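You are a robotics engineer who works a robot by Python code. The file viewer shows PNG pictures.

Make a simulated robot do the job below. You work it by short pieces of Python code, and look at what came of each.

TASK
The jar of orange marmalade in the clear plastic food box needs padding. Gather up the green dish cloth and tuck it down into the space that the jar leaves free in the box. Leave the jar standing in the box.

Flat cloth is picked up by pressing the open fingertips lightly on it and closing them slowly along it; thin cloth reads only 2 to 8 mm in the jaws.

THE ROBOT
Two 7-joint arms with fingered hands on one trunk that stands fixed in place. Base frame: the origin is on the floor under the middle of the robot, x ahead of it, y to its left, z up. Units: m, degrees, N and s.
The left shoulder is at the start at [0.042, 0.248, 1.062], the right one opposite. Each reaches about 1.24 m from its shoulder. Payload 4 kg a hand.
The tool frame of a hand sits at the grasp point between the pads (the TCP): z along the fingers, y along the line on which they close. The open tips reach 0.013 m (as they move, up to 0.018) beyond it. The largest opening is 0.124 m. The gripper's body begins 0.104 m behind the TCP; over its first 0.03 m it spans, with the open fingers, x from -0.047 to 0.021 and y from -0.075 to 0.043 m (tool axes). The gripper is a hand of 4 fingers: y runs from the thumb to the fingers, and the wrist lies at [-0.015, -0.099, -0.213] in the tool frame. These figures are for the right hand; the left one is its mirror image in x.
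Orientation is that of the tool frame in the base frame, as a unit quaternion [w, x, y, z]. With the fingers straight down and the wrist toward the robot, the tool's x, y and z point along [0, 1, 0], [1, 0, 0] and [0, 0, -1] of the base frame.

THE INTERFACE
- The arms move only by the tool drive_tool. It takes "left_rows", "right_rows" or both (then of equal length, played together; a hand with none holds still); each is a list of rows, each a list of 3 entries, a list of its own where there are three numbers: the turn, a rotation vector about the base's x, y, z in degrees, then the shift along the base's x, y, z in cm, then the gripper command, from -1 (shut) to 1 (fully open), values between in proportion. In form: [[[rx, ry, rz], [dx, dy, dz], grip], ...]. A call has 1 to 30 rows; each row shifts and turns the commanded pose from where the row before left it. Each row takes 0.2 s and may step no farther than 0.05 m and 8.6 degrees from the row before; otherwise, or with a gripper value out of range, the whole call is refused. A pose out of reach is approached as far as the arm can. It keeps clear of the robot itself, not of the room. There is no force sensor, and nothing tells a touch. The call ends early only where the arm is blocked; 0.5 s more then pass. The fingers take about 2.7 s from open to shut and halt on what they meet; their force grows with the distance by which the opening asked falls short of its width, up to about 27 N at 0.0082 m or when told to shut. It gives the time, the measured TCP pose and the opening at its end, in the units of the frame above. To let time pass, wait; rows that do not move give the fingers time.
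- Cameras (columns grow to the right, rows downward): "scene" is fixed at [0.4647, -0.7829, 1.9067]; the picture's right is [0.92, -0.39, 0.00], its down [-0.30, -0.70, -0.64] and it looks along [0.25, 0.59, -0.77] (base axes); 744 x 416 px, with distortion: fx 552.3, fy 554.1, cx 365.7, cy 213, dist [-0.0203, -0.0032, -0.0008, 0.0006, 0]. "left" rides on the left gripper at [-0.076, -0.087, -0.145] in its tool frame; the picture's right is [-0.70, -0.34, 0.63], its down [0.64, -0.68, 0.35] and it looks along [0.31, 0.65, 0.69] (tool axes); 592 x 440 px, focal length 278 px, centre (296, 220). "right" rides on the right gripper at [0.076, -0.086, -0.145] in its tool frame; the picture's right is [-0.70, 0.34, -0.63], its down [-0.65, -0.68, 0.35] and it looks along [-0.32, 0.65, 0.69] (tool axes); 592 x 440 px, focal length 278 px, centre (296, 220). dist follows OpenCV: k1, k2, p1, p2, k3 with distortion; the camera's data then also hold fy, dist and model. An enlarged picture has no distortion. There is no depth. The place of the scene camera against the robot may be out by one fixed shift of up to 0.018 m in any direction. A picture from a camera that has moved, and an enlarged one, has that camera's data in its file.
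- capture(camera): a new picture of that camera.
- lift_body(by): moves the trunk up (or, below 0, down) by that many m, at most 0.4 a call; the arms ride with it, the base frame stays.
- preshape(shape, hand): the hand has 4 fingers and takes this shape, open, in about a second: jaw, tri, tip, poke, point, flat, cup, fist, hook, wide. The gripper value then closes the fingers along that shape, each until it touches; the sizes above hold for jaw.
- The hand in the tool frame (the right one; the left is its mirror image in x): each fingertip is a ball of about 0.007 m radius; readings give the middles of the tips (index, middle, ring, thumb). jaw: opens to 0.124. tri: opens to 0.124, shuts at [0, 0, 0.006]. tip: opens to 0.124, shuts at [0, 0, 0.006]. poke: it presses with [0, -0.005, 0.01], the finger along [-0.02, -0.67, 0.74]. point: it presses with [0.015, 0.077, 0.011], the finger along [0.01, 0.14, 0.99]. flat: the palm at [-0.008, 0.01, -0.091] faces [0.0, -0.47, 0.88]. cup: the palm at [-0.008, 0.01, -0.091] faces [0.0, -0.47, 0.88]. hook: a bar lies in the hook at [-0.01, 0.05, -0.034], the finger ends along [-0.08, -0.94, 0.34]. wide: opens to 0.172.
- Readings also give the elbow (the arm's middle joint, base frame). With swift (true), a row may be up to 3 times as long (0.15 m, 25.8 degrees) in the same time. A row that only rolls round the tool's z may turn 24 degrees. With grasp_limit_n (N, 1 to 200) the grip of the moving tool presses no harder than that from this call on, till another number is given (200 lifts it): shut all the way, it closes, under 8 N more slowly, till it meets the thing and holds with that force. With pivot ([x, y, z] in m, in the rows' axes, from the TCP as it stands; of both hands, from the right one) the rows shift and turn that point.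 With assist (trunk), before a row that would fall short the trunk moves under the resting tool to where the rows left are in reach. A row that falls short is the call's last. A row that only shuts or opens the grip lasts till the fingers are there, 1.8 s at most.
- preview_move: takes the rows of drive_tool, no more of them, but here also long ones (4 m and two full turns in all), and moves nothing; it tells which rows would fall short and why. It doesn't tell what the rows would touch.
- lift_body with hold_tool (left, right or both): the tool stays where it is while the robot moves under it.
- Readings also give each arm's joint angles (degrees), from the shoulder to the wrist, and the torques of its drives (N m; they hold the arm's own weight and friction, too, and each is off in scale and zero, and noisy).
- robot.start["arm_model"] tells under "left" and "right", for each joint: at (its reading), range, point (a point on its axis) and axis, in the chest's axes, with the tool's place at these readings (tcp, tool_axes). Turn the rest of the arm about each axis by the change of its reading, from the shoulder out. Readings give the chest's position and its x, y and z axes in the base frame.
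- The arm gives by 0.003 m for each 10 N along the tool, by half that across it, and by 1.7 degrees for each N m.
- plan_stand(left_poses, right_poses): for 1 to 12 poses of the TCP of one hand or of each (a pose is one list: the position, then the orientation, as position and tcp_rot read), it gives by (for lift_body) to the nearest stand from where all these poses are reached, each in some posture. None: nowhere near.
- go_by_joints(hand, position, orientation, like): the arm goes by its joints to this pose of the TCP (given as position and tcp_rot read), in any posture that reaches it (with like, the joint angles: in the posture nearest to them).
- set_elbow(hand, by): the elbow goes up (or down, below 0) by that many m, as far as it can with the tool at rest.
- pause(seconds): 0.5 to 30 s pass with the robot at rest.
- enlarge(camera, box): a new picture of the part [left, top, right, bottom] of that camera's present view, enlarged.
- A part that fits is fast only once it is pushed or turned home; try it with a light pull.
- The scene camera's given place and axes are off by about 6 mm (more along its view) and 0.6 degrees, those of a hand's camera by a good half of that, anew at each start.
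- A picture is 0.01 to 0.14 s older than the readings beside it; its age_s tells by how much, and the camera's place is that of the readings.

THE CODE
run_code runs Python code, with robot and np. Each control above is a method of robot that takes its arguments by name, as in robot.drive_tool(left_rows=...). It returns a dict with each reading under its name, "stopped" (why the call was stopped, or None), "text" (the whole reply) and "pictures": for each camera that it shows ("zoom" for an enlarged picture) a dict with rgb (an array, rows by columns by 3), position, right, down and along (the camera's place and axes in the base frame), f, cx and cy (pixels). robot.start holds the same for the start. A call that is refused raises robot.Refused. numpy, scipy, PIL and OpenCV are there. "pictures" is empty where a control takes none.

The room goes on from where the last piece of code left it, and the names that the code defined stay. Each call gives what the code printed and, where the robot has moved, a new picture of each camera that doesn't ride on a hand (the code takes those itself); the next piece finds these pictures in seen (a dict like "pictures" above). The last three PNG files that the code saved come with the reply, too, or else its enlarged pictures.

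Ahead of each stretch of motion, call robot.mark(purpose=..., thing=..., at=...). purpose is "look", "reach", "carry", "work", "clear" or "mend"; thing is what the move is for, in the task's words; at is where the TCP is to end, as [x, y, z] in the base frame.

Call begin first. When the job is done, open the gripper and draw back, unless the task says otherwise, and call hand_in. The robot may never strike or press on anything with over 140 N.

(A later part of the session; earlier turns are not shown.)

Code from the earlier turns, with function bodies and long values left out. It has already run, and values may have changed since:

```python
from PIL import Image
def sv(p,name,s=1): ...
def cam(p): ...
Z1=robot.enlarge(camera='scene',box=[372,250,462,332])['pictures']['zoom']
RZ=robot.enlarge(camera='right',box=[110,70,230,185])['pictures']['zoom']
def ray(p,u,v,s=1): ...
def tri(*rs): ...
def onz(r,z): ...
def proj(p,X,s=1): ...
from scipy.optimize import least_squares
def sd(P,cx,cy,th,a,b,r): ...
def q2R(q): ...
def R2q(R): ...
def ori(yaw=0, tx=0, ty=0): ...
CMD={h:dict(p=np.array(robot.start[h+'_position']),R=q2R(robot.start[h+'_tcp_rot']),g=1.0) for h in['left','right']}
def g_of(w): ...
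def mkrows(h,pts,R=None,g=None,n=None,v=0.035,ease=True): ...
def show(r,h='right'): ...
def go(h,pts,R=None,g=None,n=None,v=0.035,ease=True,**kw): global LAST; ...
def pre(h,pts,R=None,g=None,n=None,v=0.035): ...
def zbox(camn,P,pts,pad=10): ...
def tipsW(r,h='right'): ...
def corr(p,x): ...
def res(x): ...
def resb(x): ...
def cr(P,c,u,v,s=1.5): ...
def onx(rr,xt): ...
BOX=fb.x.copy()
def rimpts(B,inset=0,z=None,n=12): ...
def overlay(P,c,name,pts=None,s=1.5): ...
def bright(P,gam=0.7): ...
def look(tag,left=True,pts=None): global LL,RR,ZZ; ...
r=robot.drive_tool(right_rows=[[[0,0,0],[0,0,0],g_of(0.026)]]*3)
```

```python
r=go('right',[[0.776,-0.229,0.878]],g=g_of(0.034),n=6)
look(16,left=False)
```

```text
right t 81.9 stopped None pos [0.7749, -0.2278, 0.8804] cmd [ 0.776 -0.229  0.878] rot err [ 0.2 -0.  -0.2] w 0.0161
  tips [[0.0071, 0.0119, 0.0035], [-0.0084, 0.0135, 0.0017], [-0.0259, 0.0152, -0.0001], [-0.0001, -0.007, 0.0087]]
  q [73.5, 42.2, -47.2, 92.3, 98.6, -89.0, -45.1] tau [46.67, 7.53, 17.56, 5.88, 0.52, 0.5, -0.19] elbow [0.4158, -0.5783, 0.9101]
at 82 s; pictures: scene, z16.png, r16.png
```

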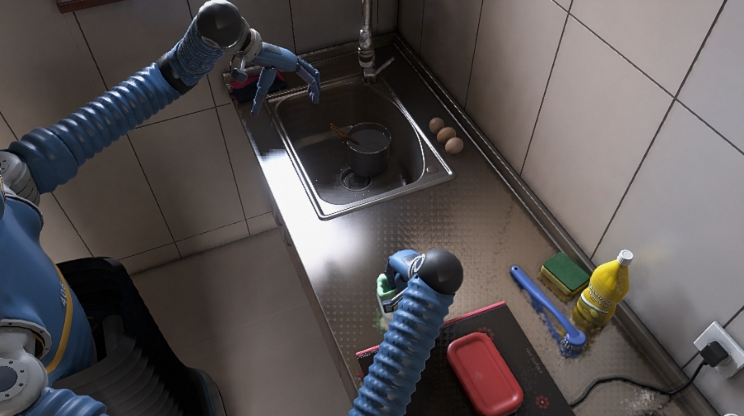

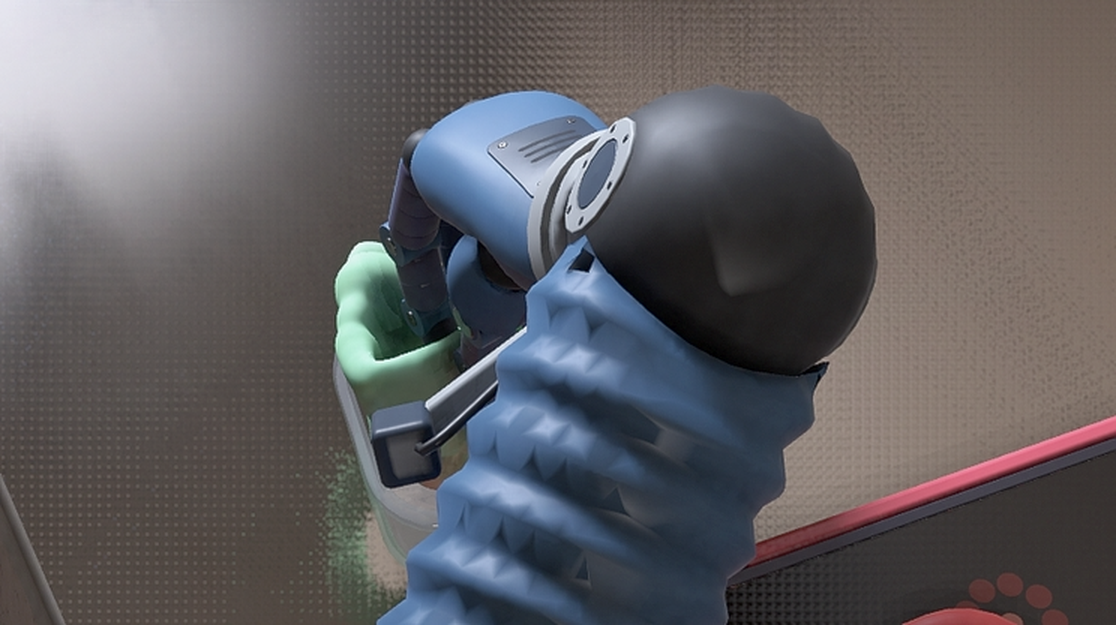

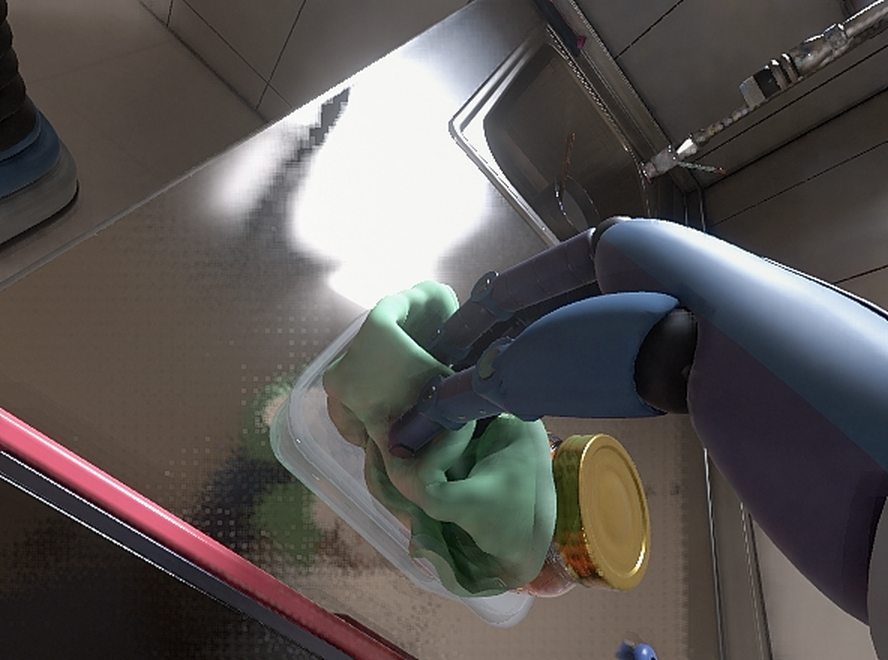

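```python
r=robot.drive_tool(right_rows=[[[0,0,0],[0,0,0],g_of(0.055)]]);CMD['right']['g']=g_of(0.055);show(r)
r=robot.pause(seconds=0.7);show(r)
look(17,left=False)
```

```text
right t 83.2 stopped None pos [0.7748, -0.2281, 0.8804] cmd [ 0.776 -0.229  0.878] rot err [ 0.2 -0.  -0.2] w 0.0561
  tips [[0.0075, 0.0343, 0.0047], [-0.0089, 0.0344, 0.005], [-0.0264, 0.0355, -0.0002], [0.0002, -0.0359, 0.0065]]
  q [73.5, 42.2, -47.3, 92.3, 98.6, -89.0, -45.1] tau [46.48, 7.36, 16.62, 5.16, 0.69, 0.56, -0.46] elbow [0.416, -0.5768, 0.9125]
right t 83.9 stopped None pos [0.7748, -0.228, 0.8804] cmd [ 0.776 -0.229  0.878] rot err [ 0.2 -0.  -0.2] w 0.0569
  tips [[0.0083, 0.0341, 0.0052], [-0.008, 0.0351, 0.005], [-0.0264, 0.0355, -0.0002], [0.0002, -0.0359, 0.0065]]
  q [73.5, 42.2, -47.3, 92.3, 98.6, -89.0, -45.1] tau [47.14, 6.47, 17.13, 6.17, 0.64, 0.5, -0.19] elbow [0.416, -0.5768, 0.9125]
at 84 s; pictures: scene, z17.png, r17.png
```

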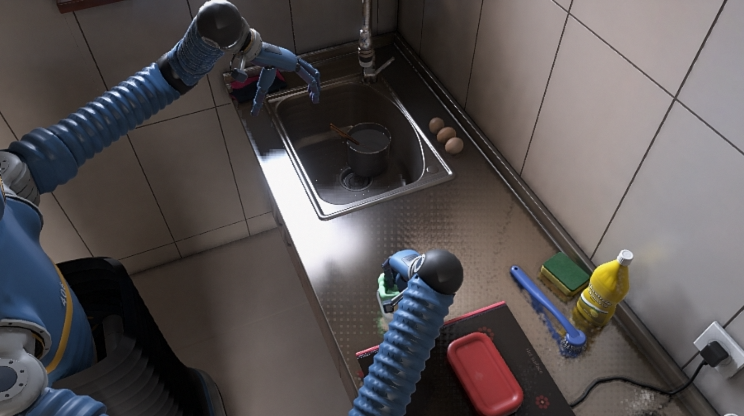

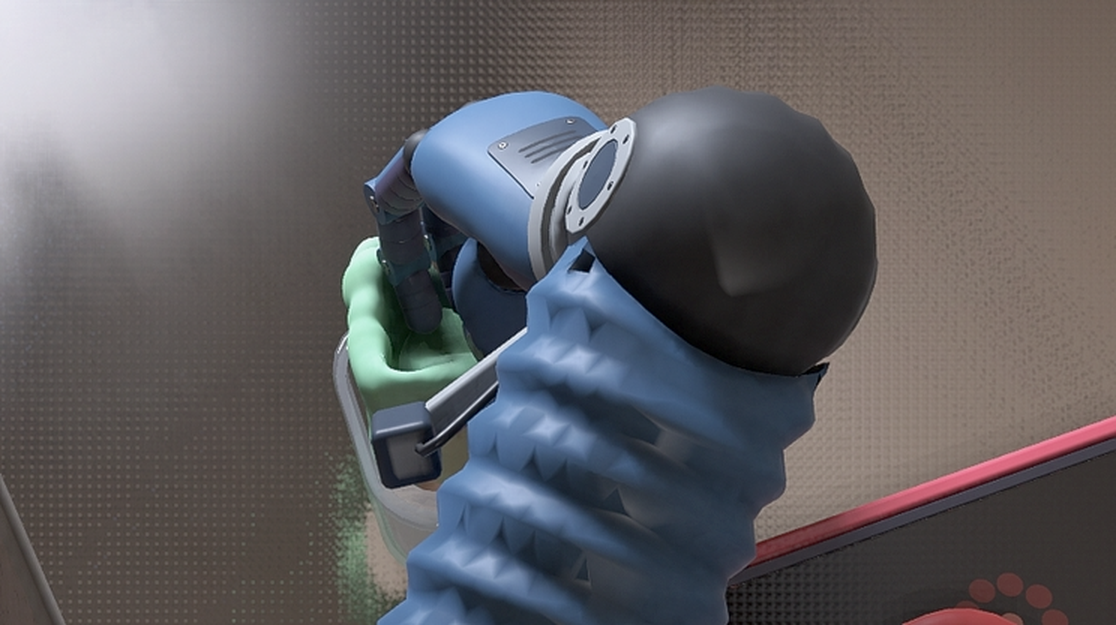

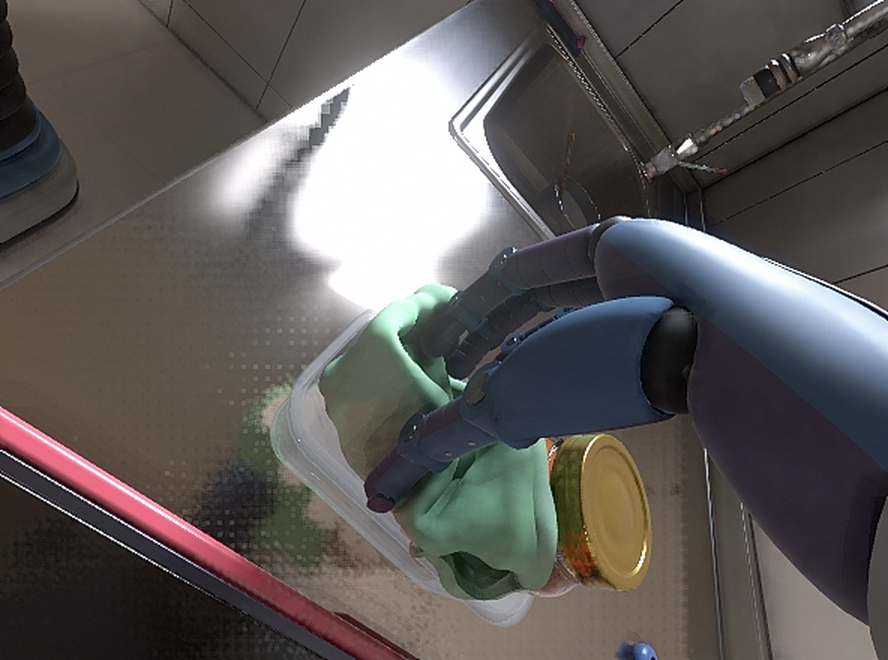

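```python
r=go('right',[[0.772,-0.226,0.935]],v=0.02)
look(18,left=False);R18=RR;Z18=ZZ
R18b=robot.enlarge(camera='right',box=[140,210,400,440])['pictures']['zoom'];overlay(bright(R18b),'r','o1.png')
```

```text
right t 85.1 stopped None pos [0.7708, -0.2245, 0.9371] cmd [ 0.772 -0.226  0.935] rot err [ 0.2 -0.  -0.1] w 0.0542
  tips [[0.0082, 0.0338, 0.0053], [-0.008, 0.0351, 0.005], [-0.0264, 0.0355, -0.0002], [-0.0001, -0.0349, 0.0059]]
  q [77.8, 41.7, -46.8, 92.2, 100.6, -91.8, -42.3] tau [46.88, 6.11, 16.69, 3.87, 0.49, 0.41, -0.25] elbow [0.4321, -0.5747, 0.9385]
at 85 s; pictures: scene, z18.png, r18.png, o1.png
```

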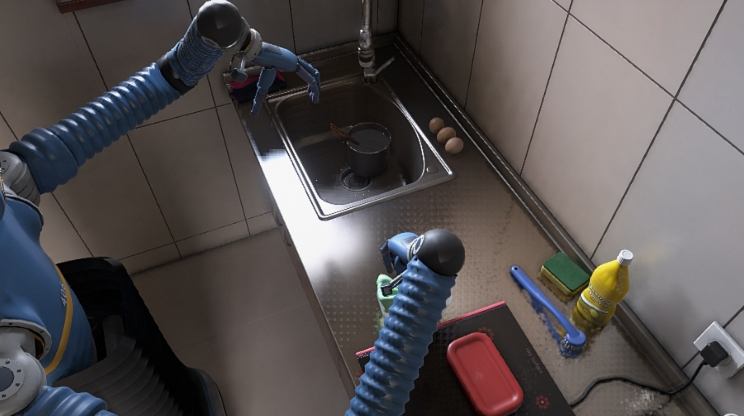

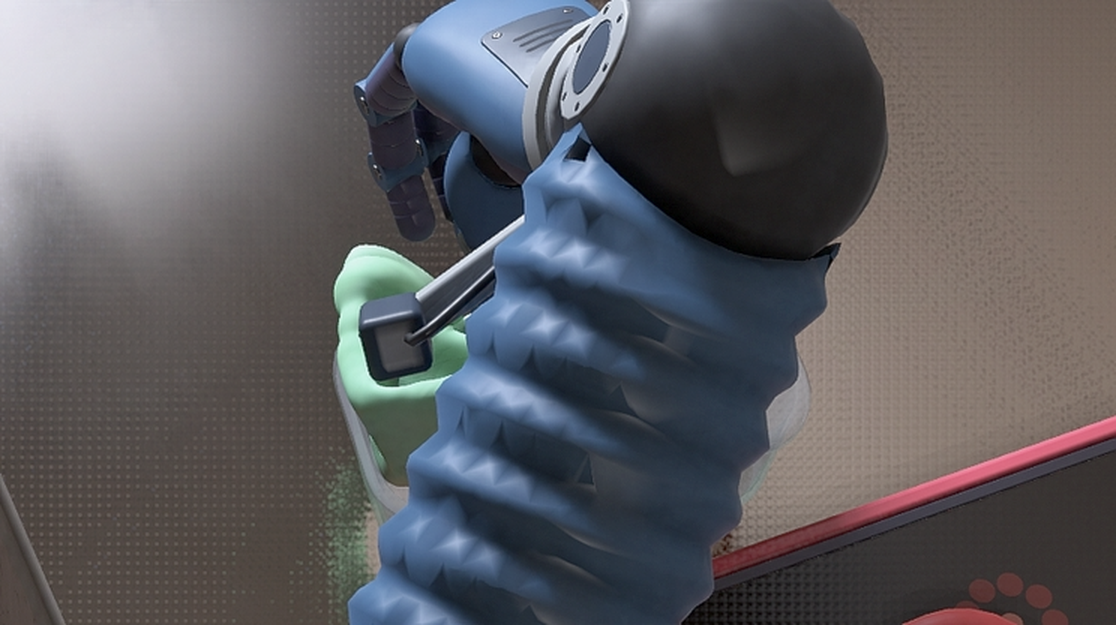

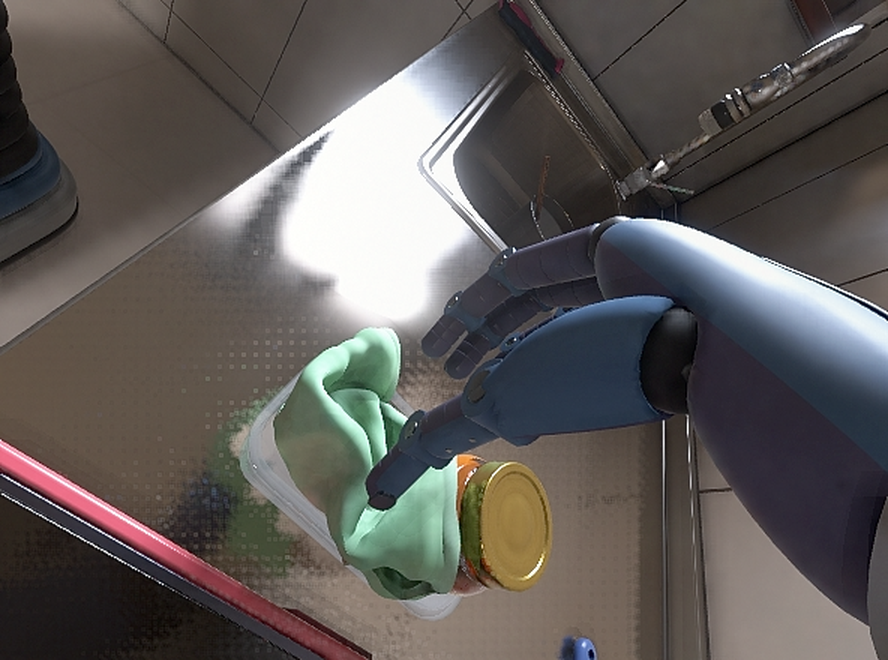

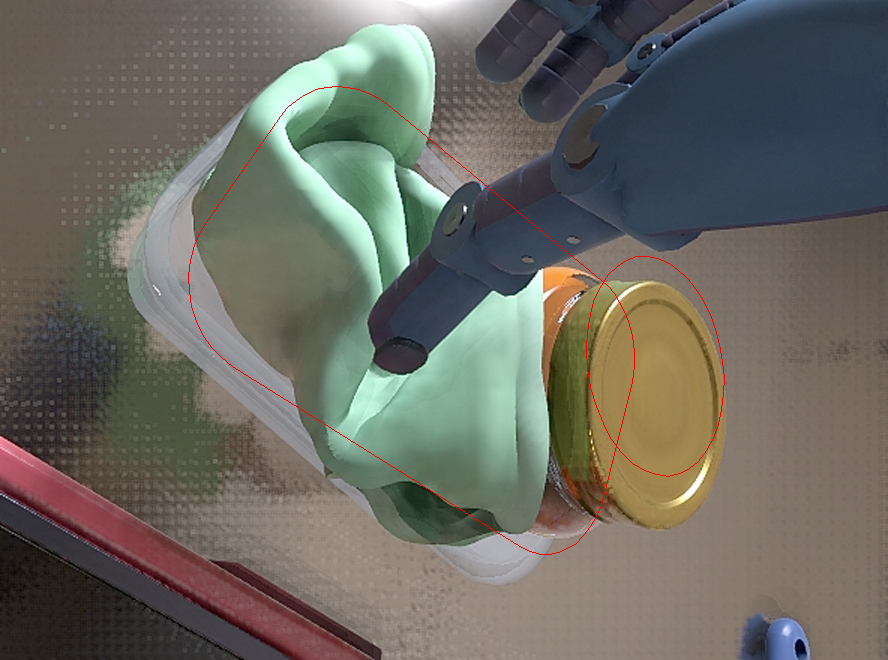

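```python
def fitbox(obs,B0):
    def f(x):
        o=[]
        for P,c,pts in obs:
            A=np.array([onz2(cr(P,c,*p),B0[6]) for p in pts]);o+=list(sd(A,x[0],x[1],x[2],*B0[3:6]))
        return np.array(o)
    s=least_squares(f,B0[:3]);print('box',s.x.round(4),np.degrees(s.x[2]).round(1),np.abs(s.fun).max().round(4));return np.r_[s.x,B0[3:]]
def onz2(r,z):
    o,d=r; return (o+d*(z-o[2])/d[2])
BOX0=BOX.copy()
BOX=fitbox([(R18b,'r',[(200,155),(160,210),(140,260),(150,310),(180,345),(260,420),(320,470),(450,567),(490,584),(530,572),(550,545),(440,148)]),(Z18,'s',[(333,372),(352,440),(808,400),(800,435),(800,368)])],BOX0)
lidp=np.array([onz2(cr(R18b,'r',*p),0.9144) for p in [(650,281),(725,395),(660,529),(588,420),(605,320),(700,490),(610,495),(700,315)]]);print(lidp.mean(0),lidp.min(0),lidp.max(0))
overlay(bright(R18b),'r','o1.png')
print('B top',tri(cr(R18b,'r',395,28),cr(Z18,'s',360,248)))
print('B elbow',tri(cr(R18b,'r',262,115),cr(Z18,'s',350,385)))
```

```text
box [ 0.8071 -0.2291 -0.1311] -7.5 0.0053
[ 0.8593322  -0.23063064  0.9144    ] [ 0.83343353 -0.25911184  0.9144    ] [ 0.88607905 -0.19879161  0.9144    ]
B top (array([ 0.7516, -0.1623,  0.8775]), [0.0032, 0.0032])
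B elbow (array([ 0.7296, -0.2128,  0.8759]), [0.0021, 0.0021])
at 85 s; pictures: o1.png
```

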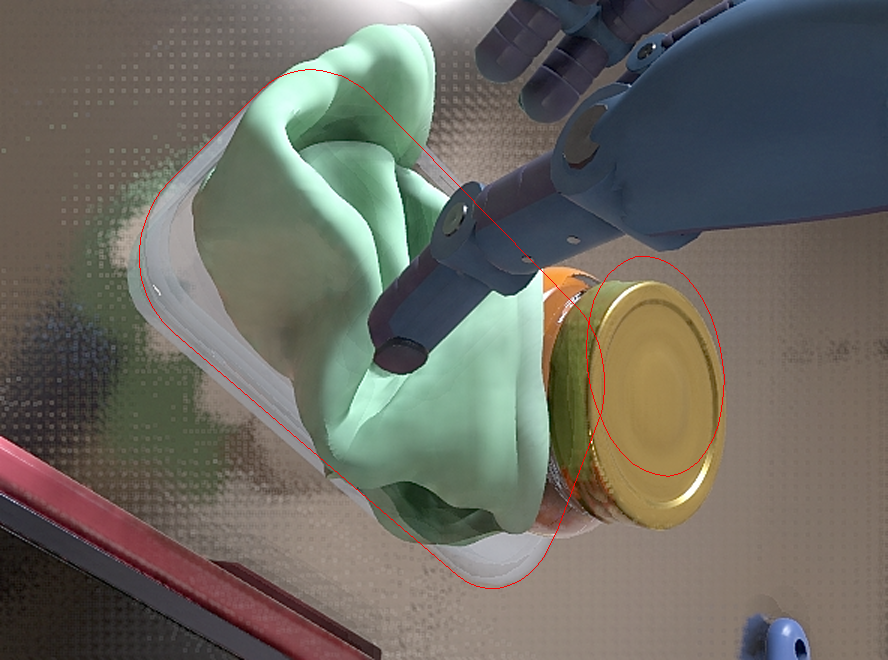

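```python
ZB=robot.enlarge(camera='scene',box=[370,255,470,335])['pictures']['zoom']
LB=robot.enlarge(camera='left',box=[512,0,592,100])['pictures']['zoom']
Bn=BOX.copy();BOX=BOX0;overlay(bright(ZB),'s','o1.png');overlay(bright(LB),'l','o2.png');BOX=Bn
sv(bright(robot.enlarge(camera='right',box=[145,240,320,425])['pictures']['zoom'],0.8),'o3.png',2)
```

```text
at 85 s; pictures: o1.png, o2.png, o3.png
```

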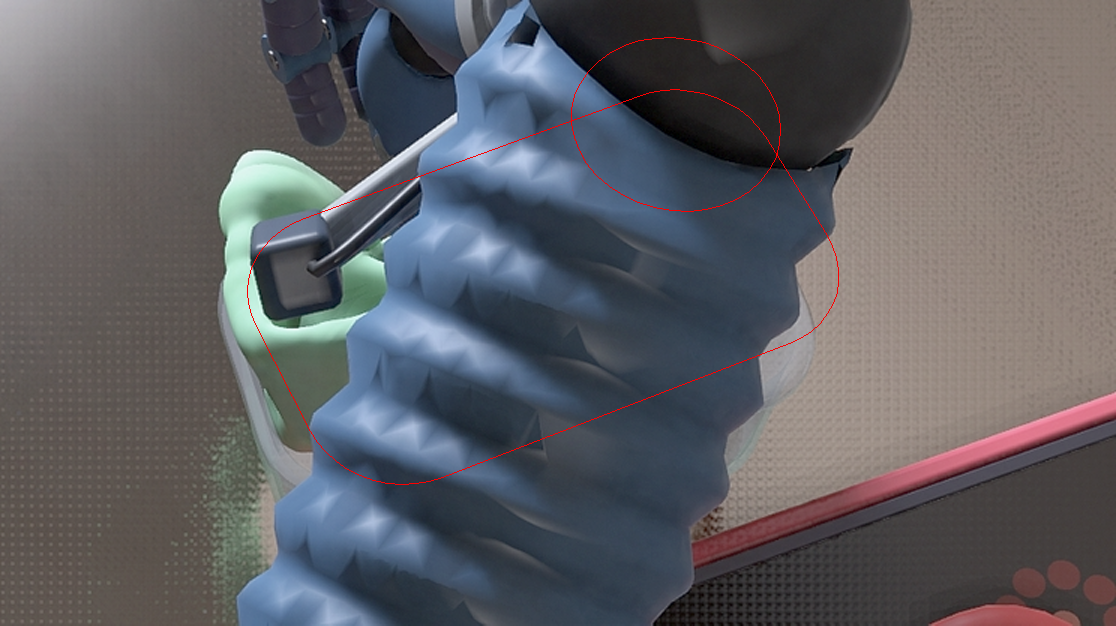

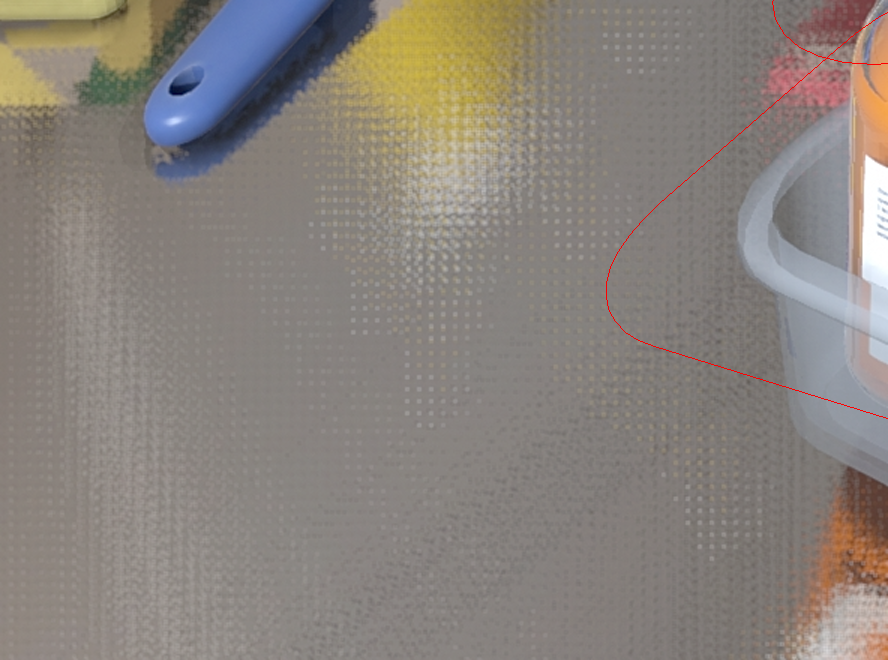

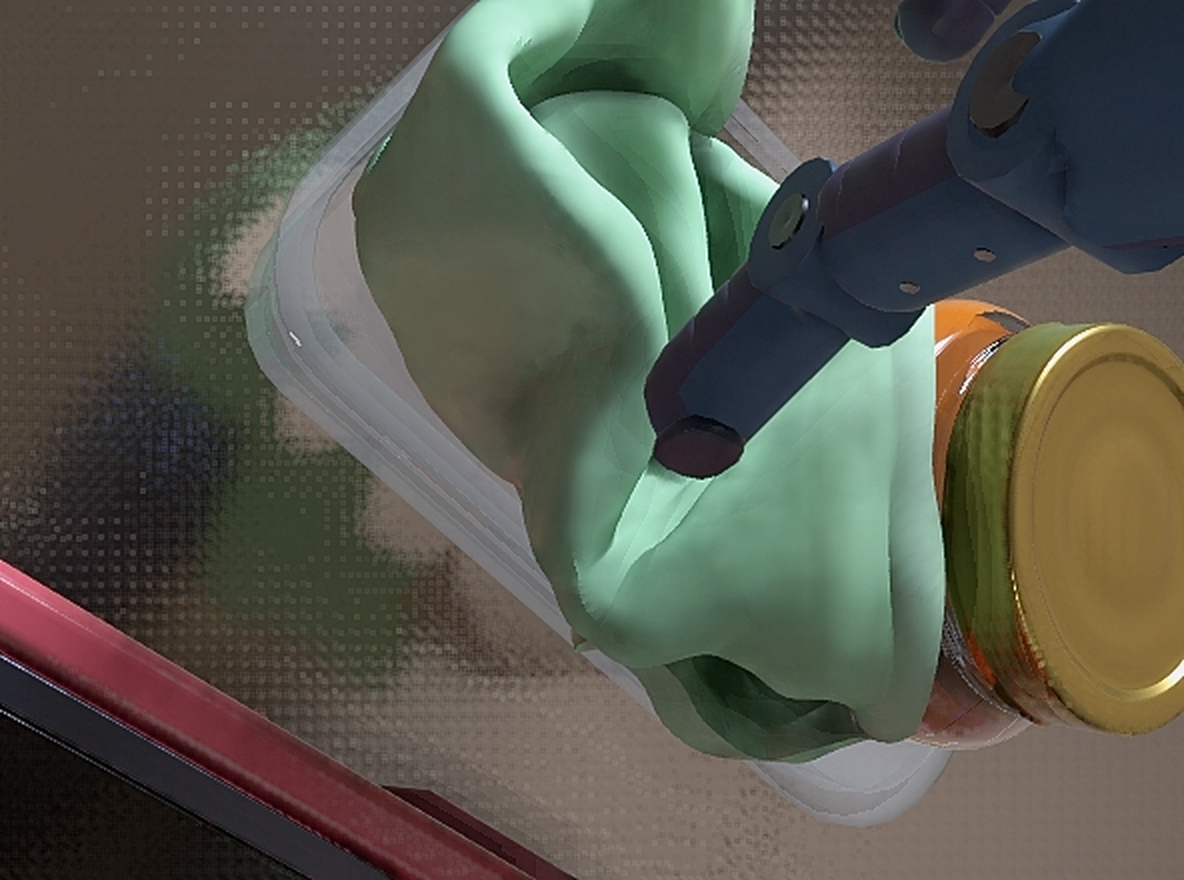

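```python
R18c=robot.enlarge(camera='right',box=[145,240,320,425])['pictures']['zoom']
BOX=fitbox([(R18c,'r',[(400*.75,82*.75),(330*.75,165*.75),(280*.75,235*.75),(273*.75,300*.75),(295*.75,365*.75),(400*.75,475*.75),(580*.75,650*.75),(780*.75,785*.75),(850*.75,826*.75),(920*.75,805*.75),(775*.75,135*.75)]),(ZB,'s',[(218,300),(240,385),(813,335),(803,295)]),(LB,'l',[(738,225),(765,160),(810,120),(760,278),(840,320)])],BOX0)
overlay(bright(R18b),'r','o1.png');overlay(bright(ZB),'s','o2.png');overlay(bright(LB),'l','o3.png')
lidc=[onz2(cr(R18b,'r',*p),0.9144) for p in [(650,281),(725,400),(660,529),(589,420),(605,322),(703,490),(610,495),(700,315)]]
lp=np.array(lidc);s=least_squares(lambda x:np.hypot(lp[:,0]-x[0],lp[:,1]-x[1])-x[2],[.85,-.23,.03]);print(s.x,s.fun)
```

```text
box [ 0.8076 -0.2291 -0.145 ] -8.3 0.0024
[ 0.8602084  -0.2289029   0.02988935] [ 0.00137717 -0.00096654  0.001798   -0.00103504 -0.00225924 -0.0022487
  0.00184055  0.00149379]
at 85 s; pictures: o1.png, o2.png, o3.png
```

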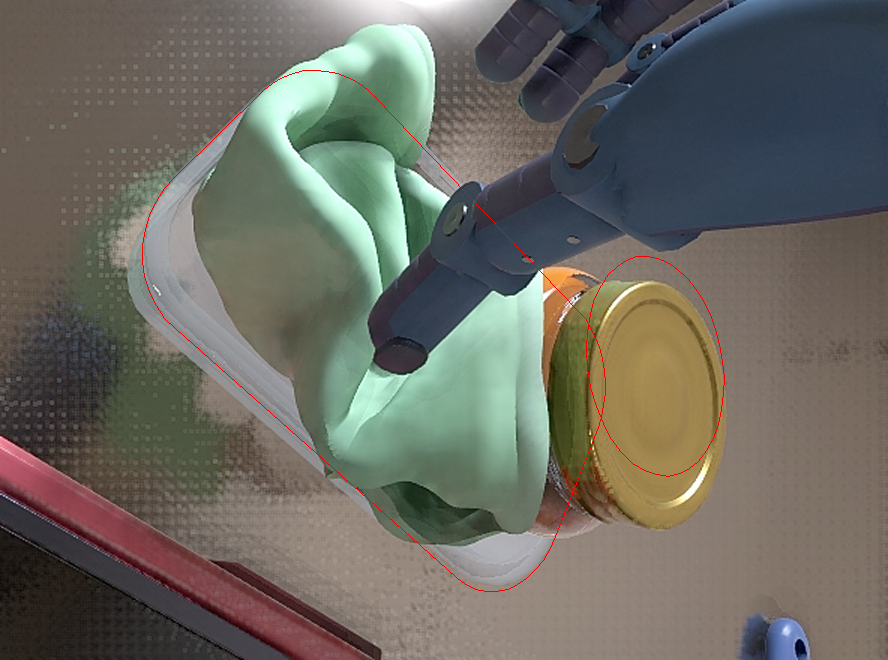

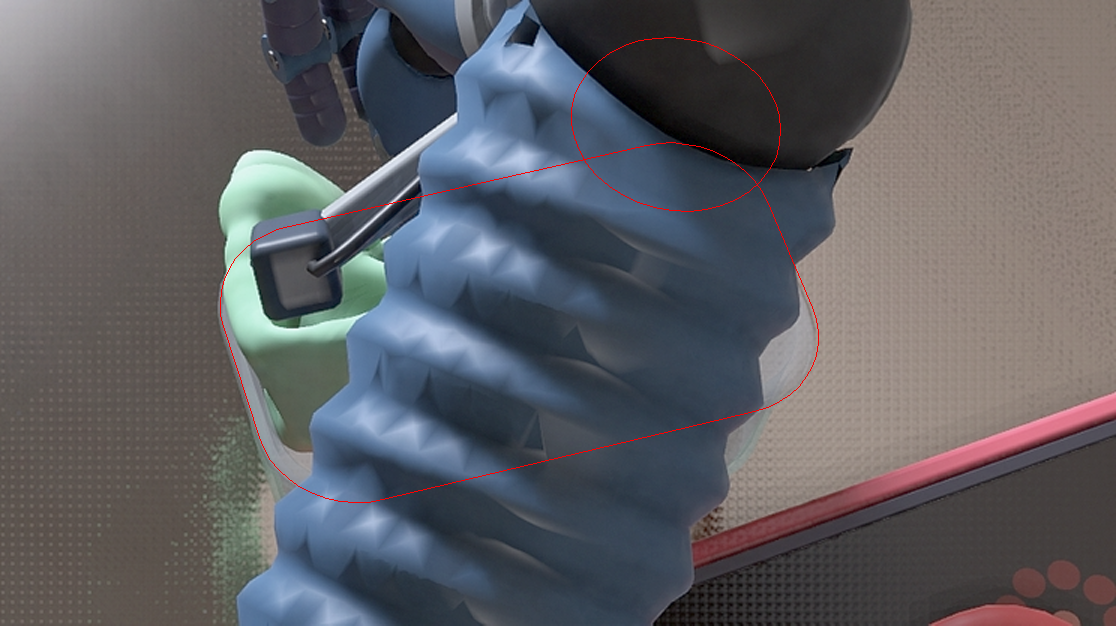

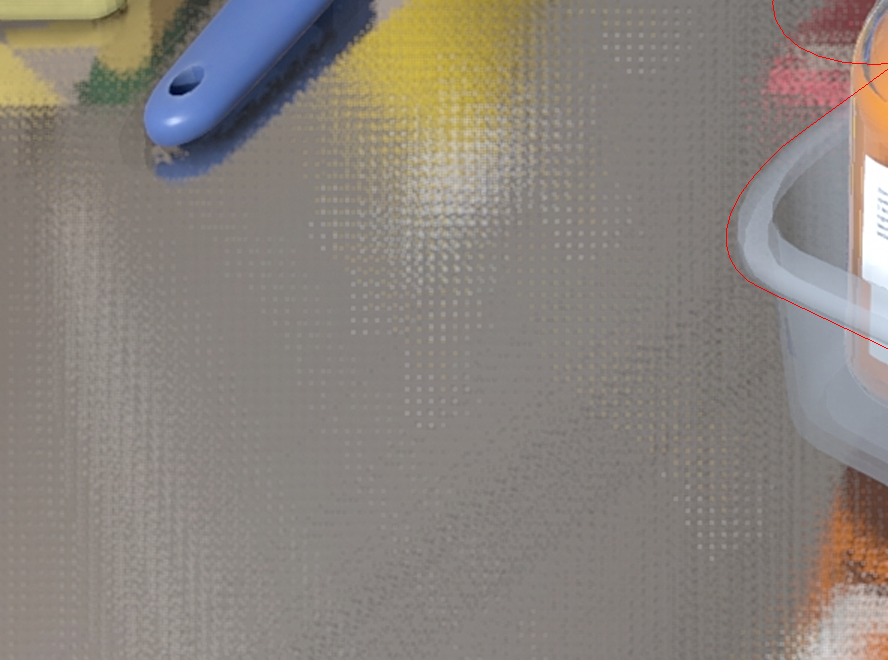

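```python
J18=robot.enlarge(camera='right',box=[290,295,385,405])['pictures']['zoom'];sv(bright(J18,0.8),'o1.png',1.5)
R17=dict(R18);R17['position']=np.array(R18['position'])+[0.004,-0.0035,-0.0567]
print(tri(cr(R17,'r',616,512),cr(R18,'r',516,526)))
def fitcirc(obs,x0,r=None):
    def f(x):
        n=np.array([x[3],x[4],1.]);n/=np.linalg.norm(n);o=[]
        for P,c,pts in obs:
            for p in pts:
                a,d=cr(P,c,*p);X=a+d*((x[:3]-a)@n)/(d@n);o.append(np.linalg.norm(X-x[:3])-(x[5] if r is None else r))
        return np.array(o)
    s=least_squares(f,x0,x_scale=0.01);print(s.x.round(4),np.abs(s.fun).max().round(4));return s.x
fitcirc([(Z1,'s',[(690,72),(802,165),(715,241),(596,145),(625,95),(770,100),(775,218),(625,205)]),(RZ,'r',[(555,87),(693,210),(640,253),(507,130),(630,110),(560,215)])],[.857,-.22,.914,0,0,.029])
fitcirc([(R18b,'r',[(650,281),(725,400),(660,529),(589,420),(605,322),(703,490),(610,495),(700,315)]),(R17,'r',[(600,434),(630,591),(581,490),(651,535)])],[.857,-.22,.914,0,0,.029])
```

```text
(array([ 0.8504, -0.2365,  0.9234]), [0.0005, 0.0005])
[ 8.575e-01 -2.204e-01  9.160e-01 -2.000e-04 -3.200e-03  2.890e-02] 0.0008
[ 0.8496 -0.2351  0.9254  0.1003 -0.0481  0.0292] 0.0013
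at 85 s; pictures: o1.png
```

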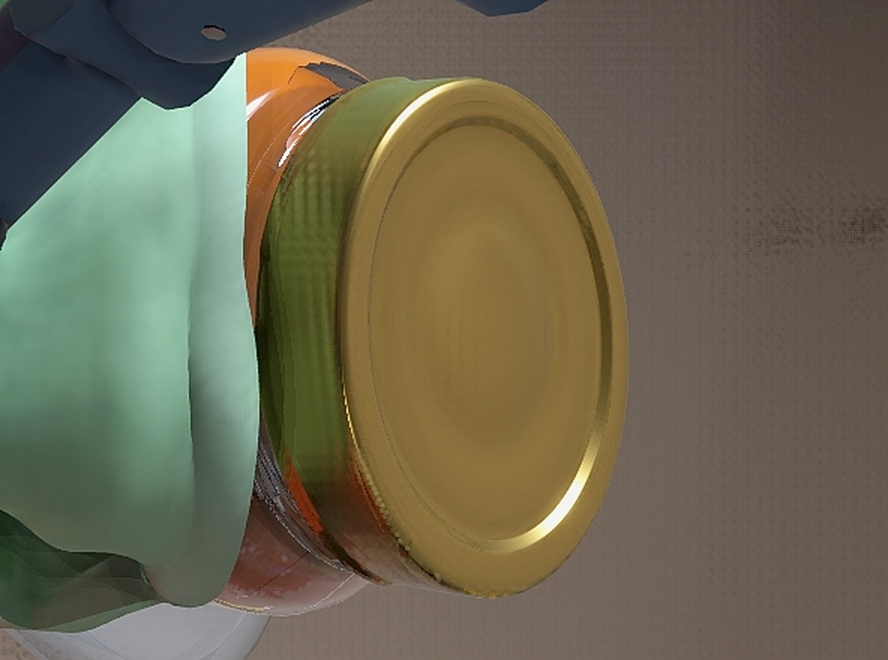

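```python
robot.mark(purpose='look',thing='jar of orange marmalade',at=[0.745,-0.185,0.965])
r=go('right',[[0.745,-0.185,0.965]],R=ori(15))
Z19=robot.enlarge(camera='scene',box=[368,250,462,335])['pictures']['zoom'];sv(bright(Z19,0.8),'z19.png',1.5)
R19=robot.capture(camera='right')['pictures']['right'];sv(R19,'r19.png',1.5)
R19b=zbox('right',R19,[[x,y,z] for x in(0.73,0.89) for y in(-0.27,-0.17) for z in(0.8,0.9)]);sv(R19b,'r19b.png',1.5)
```

```text
right t 88.4 stopped None pos [0.7433, -0.1837, 0.9672] cmd [ 0.745 -0.185  0.965] rot err [ 0.   0.  -0.2] w 0.0542
  tips [[0.0081, 0.0348, 0.0046], [-0.008, 0.0351, 0.005], [-0.0264, 0.0355, -0.0002], [-0.0001, -0.0349, 0.0059]]
  q [81.6, 44.2, -52.8, 112.8, 60.2, -91.0, 42.0] tau [43.86, 4.57, 17.15, 2.84, -0.37, 0.49, -0.1] elbow [0.4251, -0.5871, 0.9639]
at 88 s; pictures: scene, z19.png, r19.png, r19b.png
```

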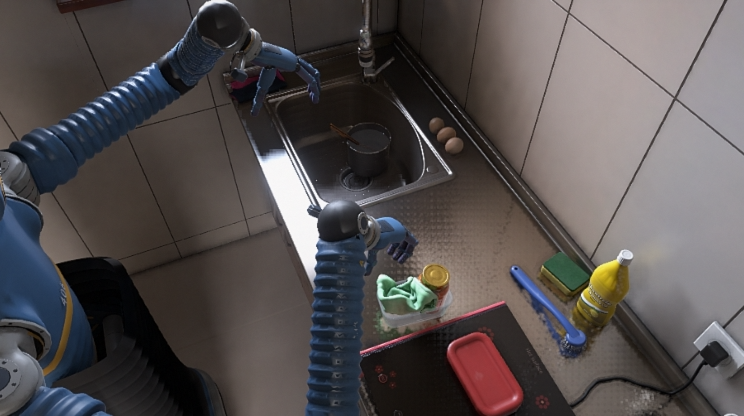

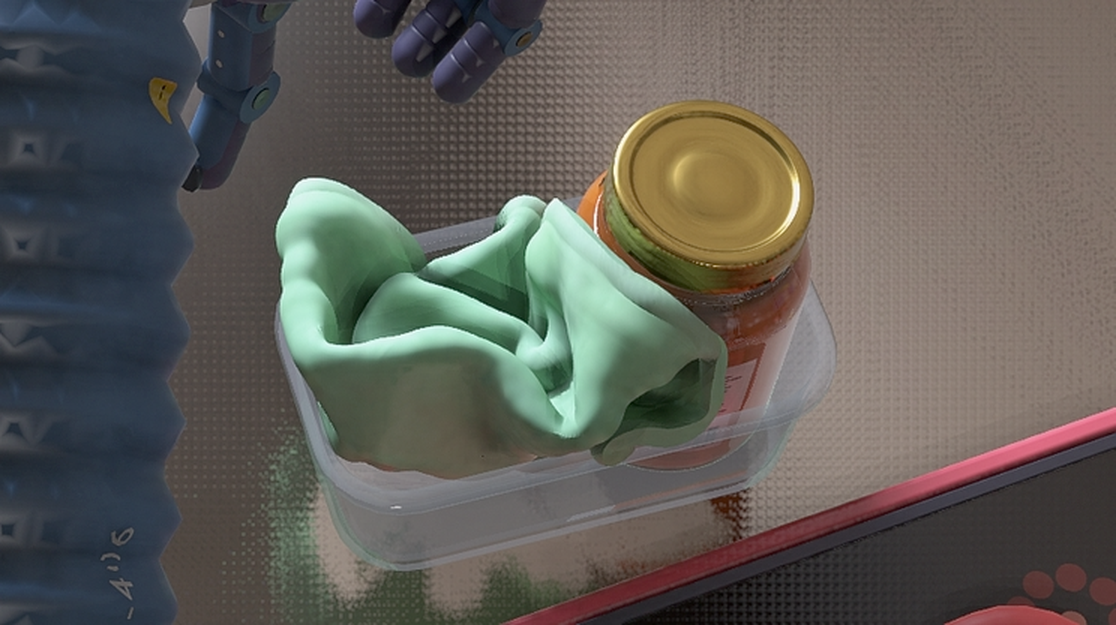

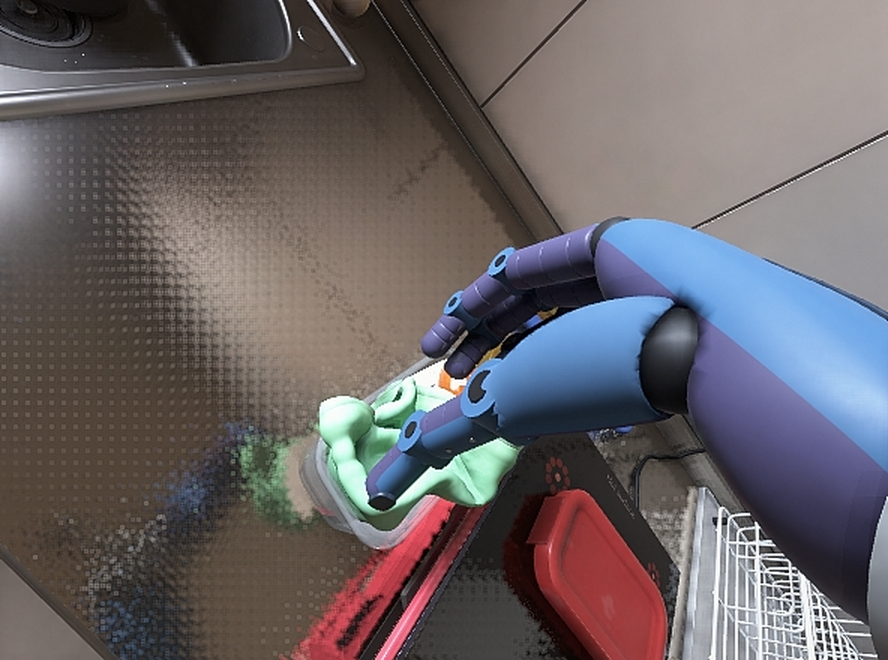

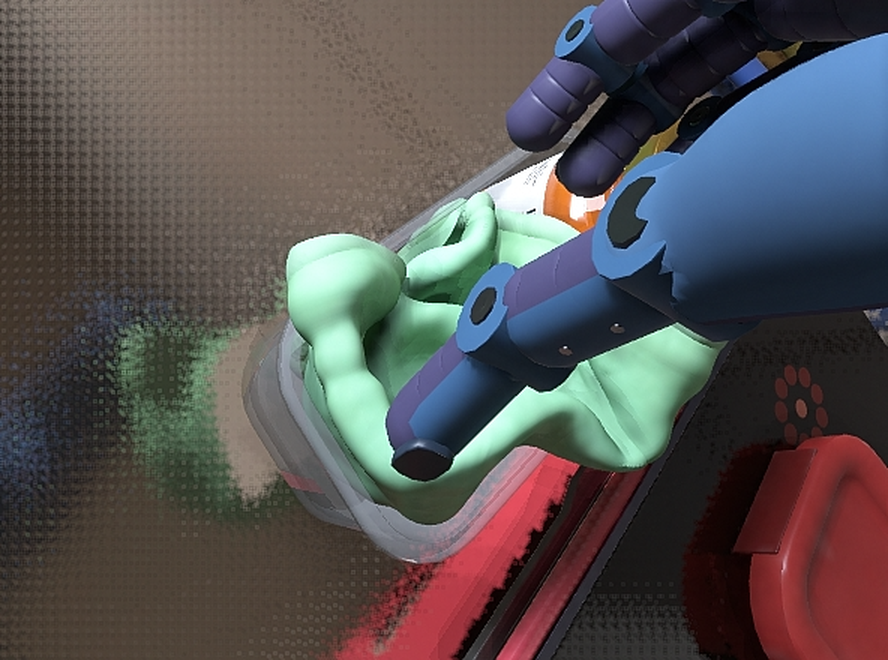

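```python
lid19=[(700,100),(814,195),(727,265),(611,170),(640,119),(782,125),(792,241),(640,232)]
fitcirc([(Z19,'s',lid19),(J18,'r',[(470,78),(628,350),(490,598),(341,350),(385,135),(575,150),(590,510),(385,520)])],[.857,-.22,.914,0,0,.029])
Z19b=robot.enlarge(camera='scene',box=[400,268,460,328])['pictures']['zoom'];sv(bright(Z19b,0.7),'o2.png',2)
overlay(bright(Z19),'s','o1.png');overlay(bright(R19b),'r','o3.png')
```

```text
[ 0.8497 -0.2354  0.9253  0.0853 -0.0258  0.0292] 0.0012
at 88 s; pictures: o2.png, o1.png, o3.png
```

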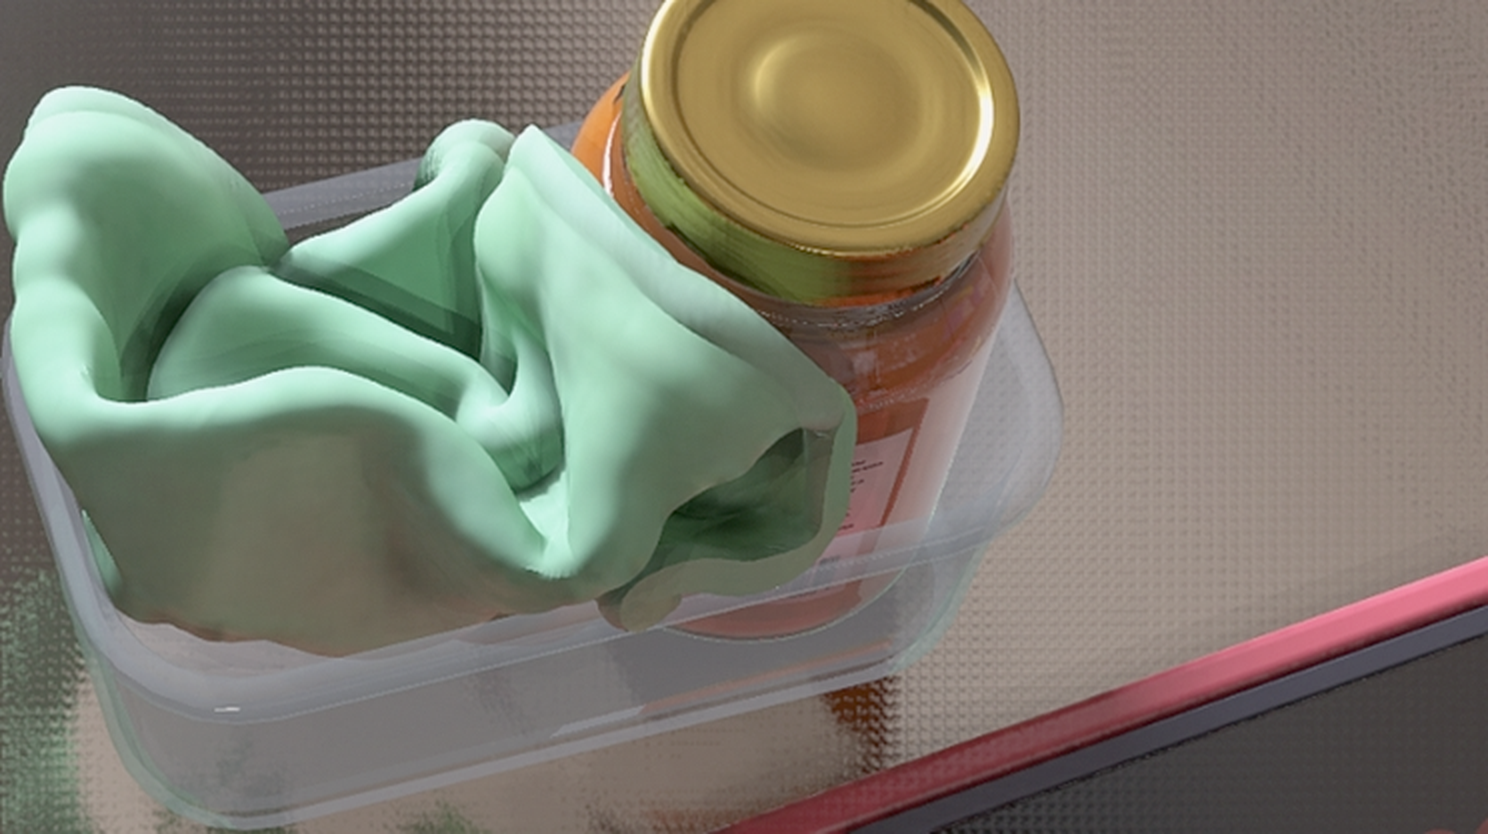

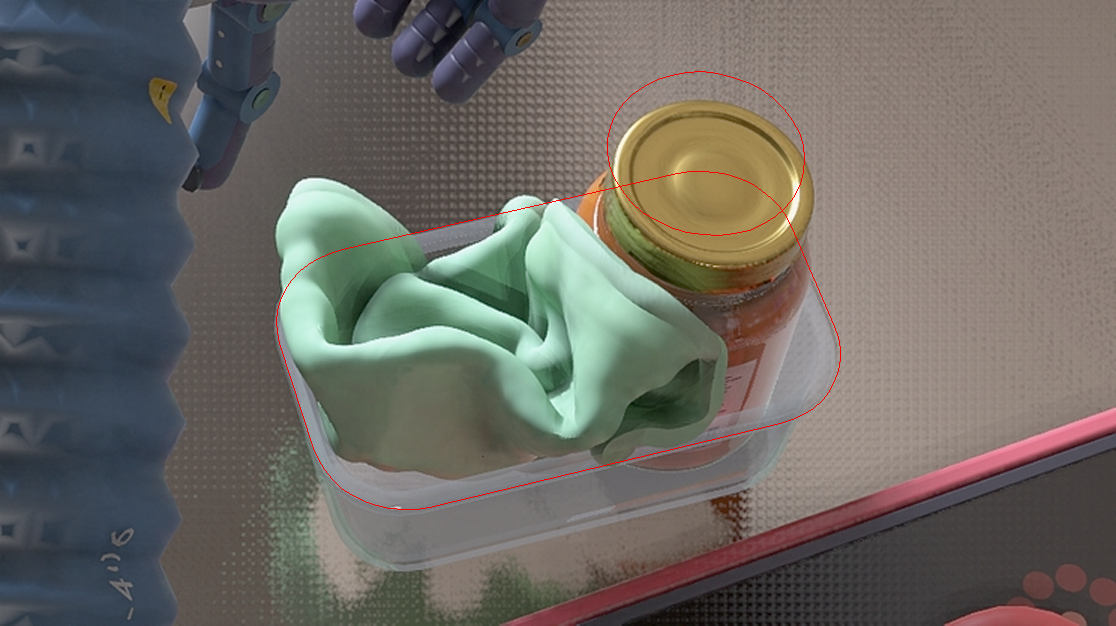

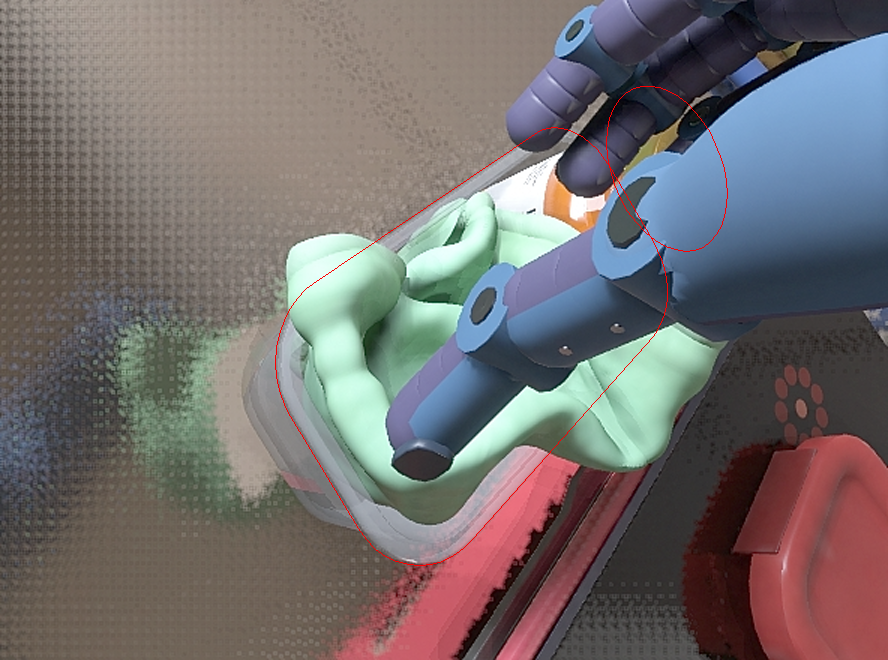

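```python
LB=robot.enlarge(camera='left',box=[545,10,592,80])['pictures']['zoom'];sv(LB,'o1.png',1.5)
ZB=robot.enlarge(camera='scene',box=[380,295,455,332])['pictures']['zoom']
a=ZB['rgb'].astype(float);a=np.clip((a-50)*2.2,0,255).astype(np.uint8);Image.fromarray(a).resize((1488,834),Image.LANCZOS).save('o2.png')
RB=robot.enlarge(camera='right',box=[190,230,320,375])['pictures']['zoom'];sv(bright(RB,1.2),'o3.png',2)
```

```text
at 88 s; pictures: o1.png, o2.png, o3.png
```

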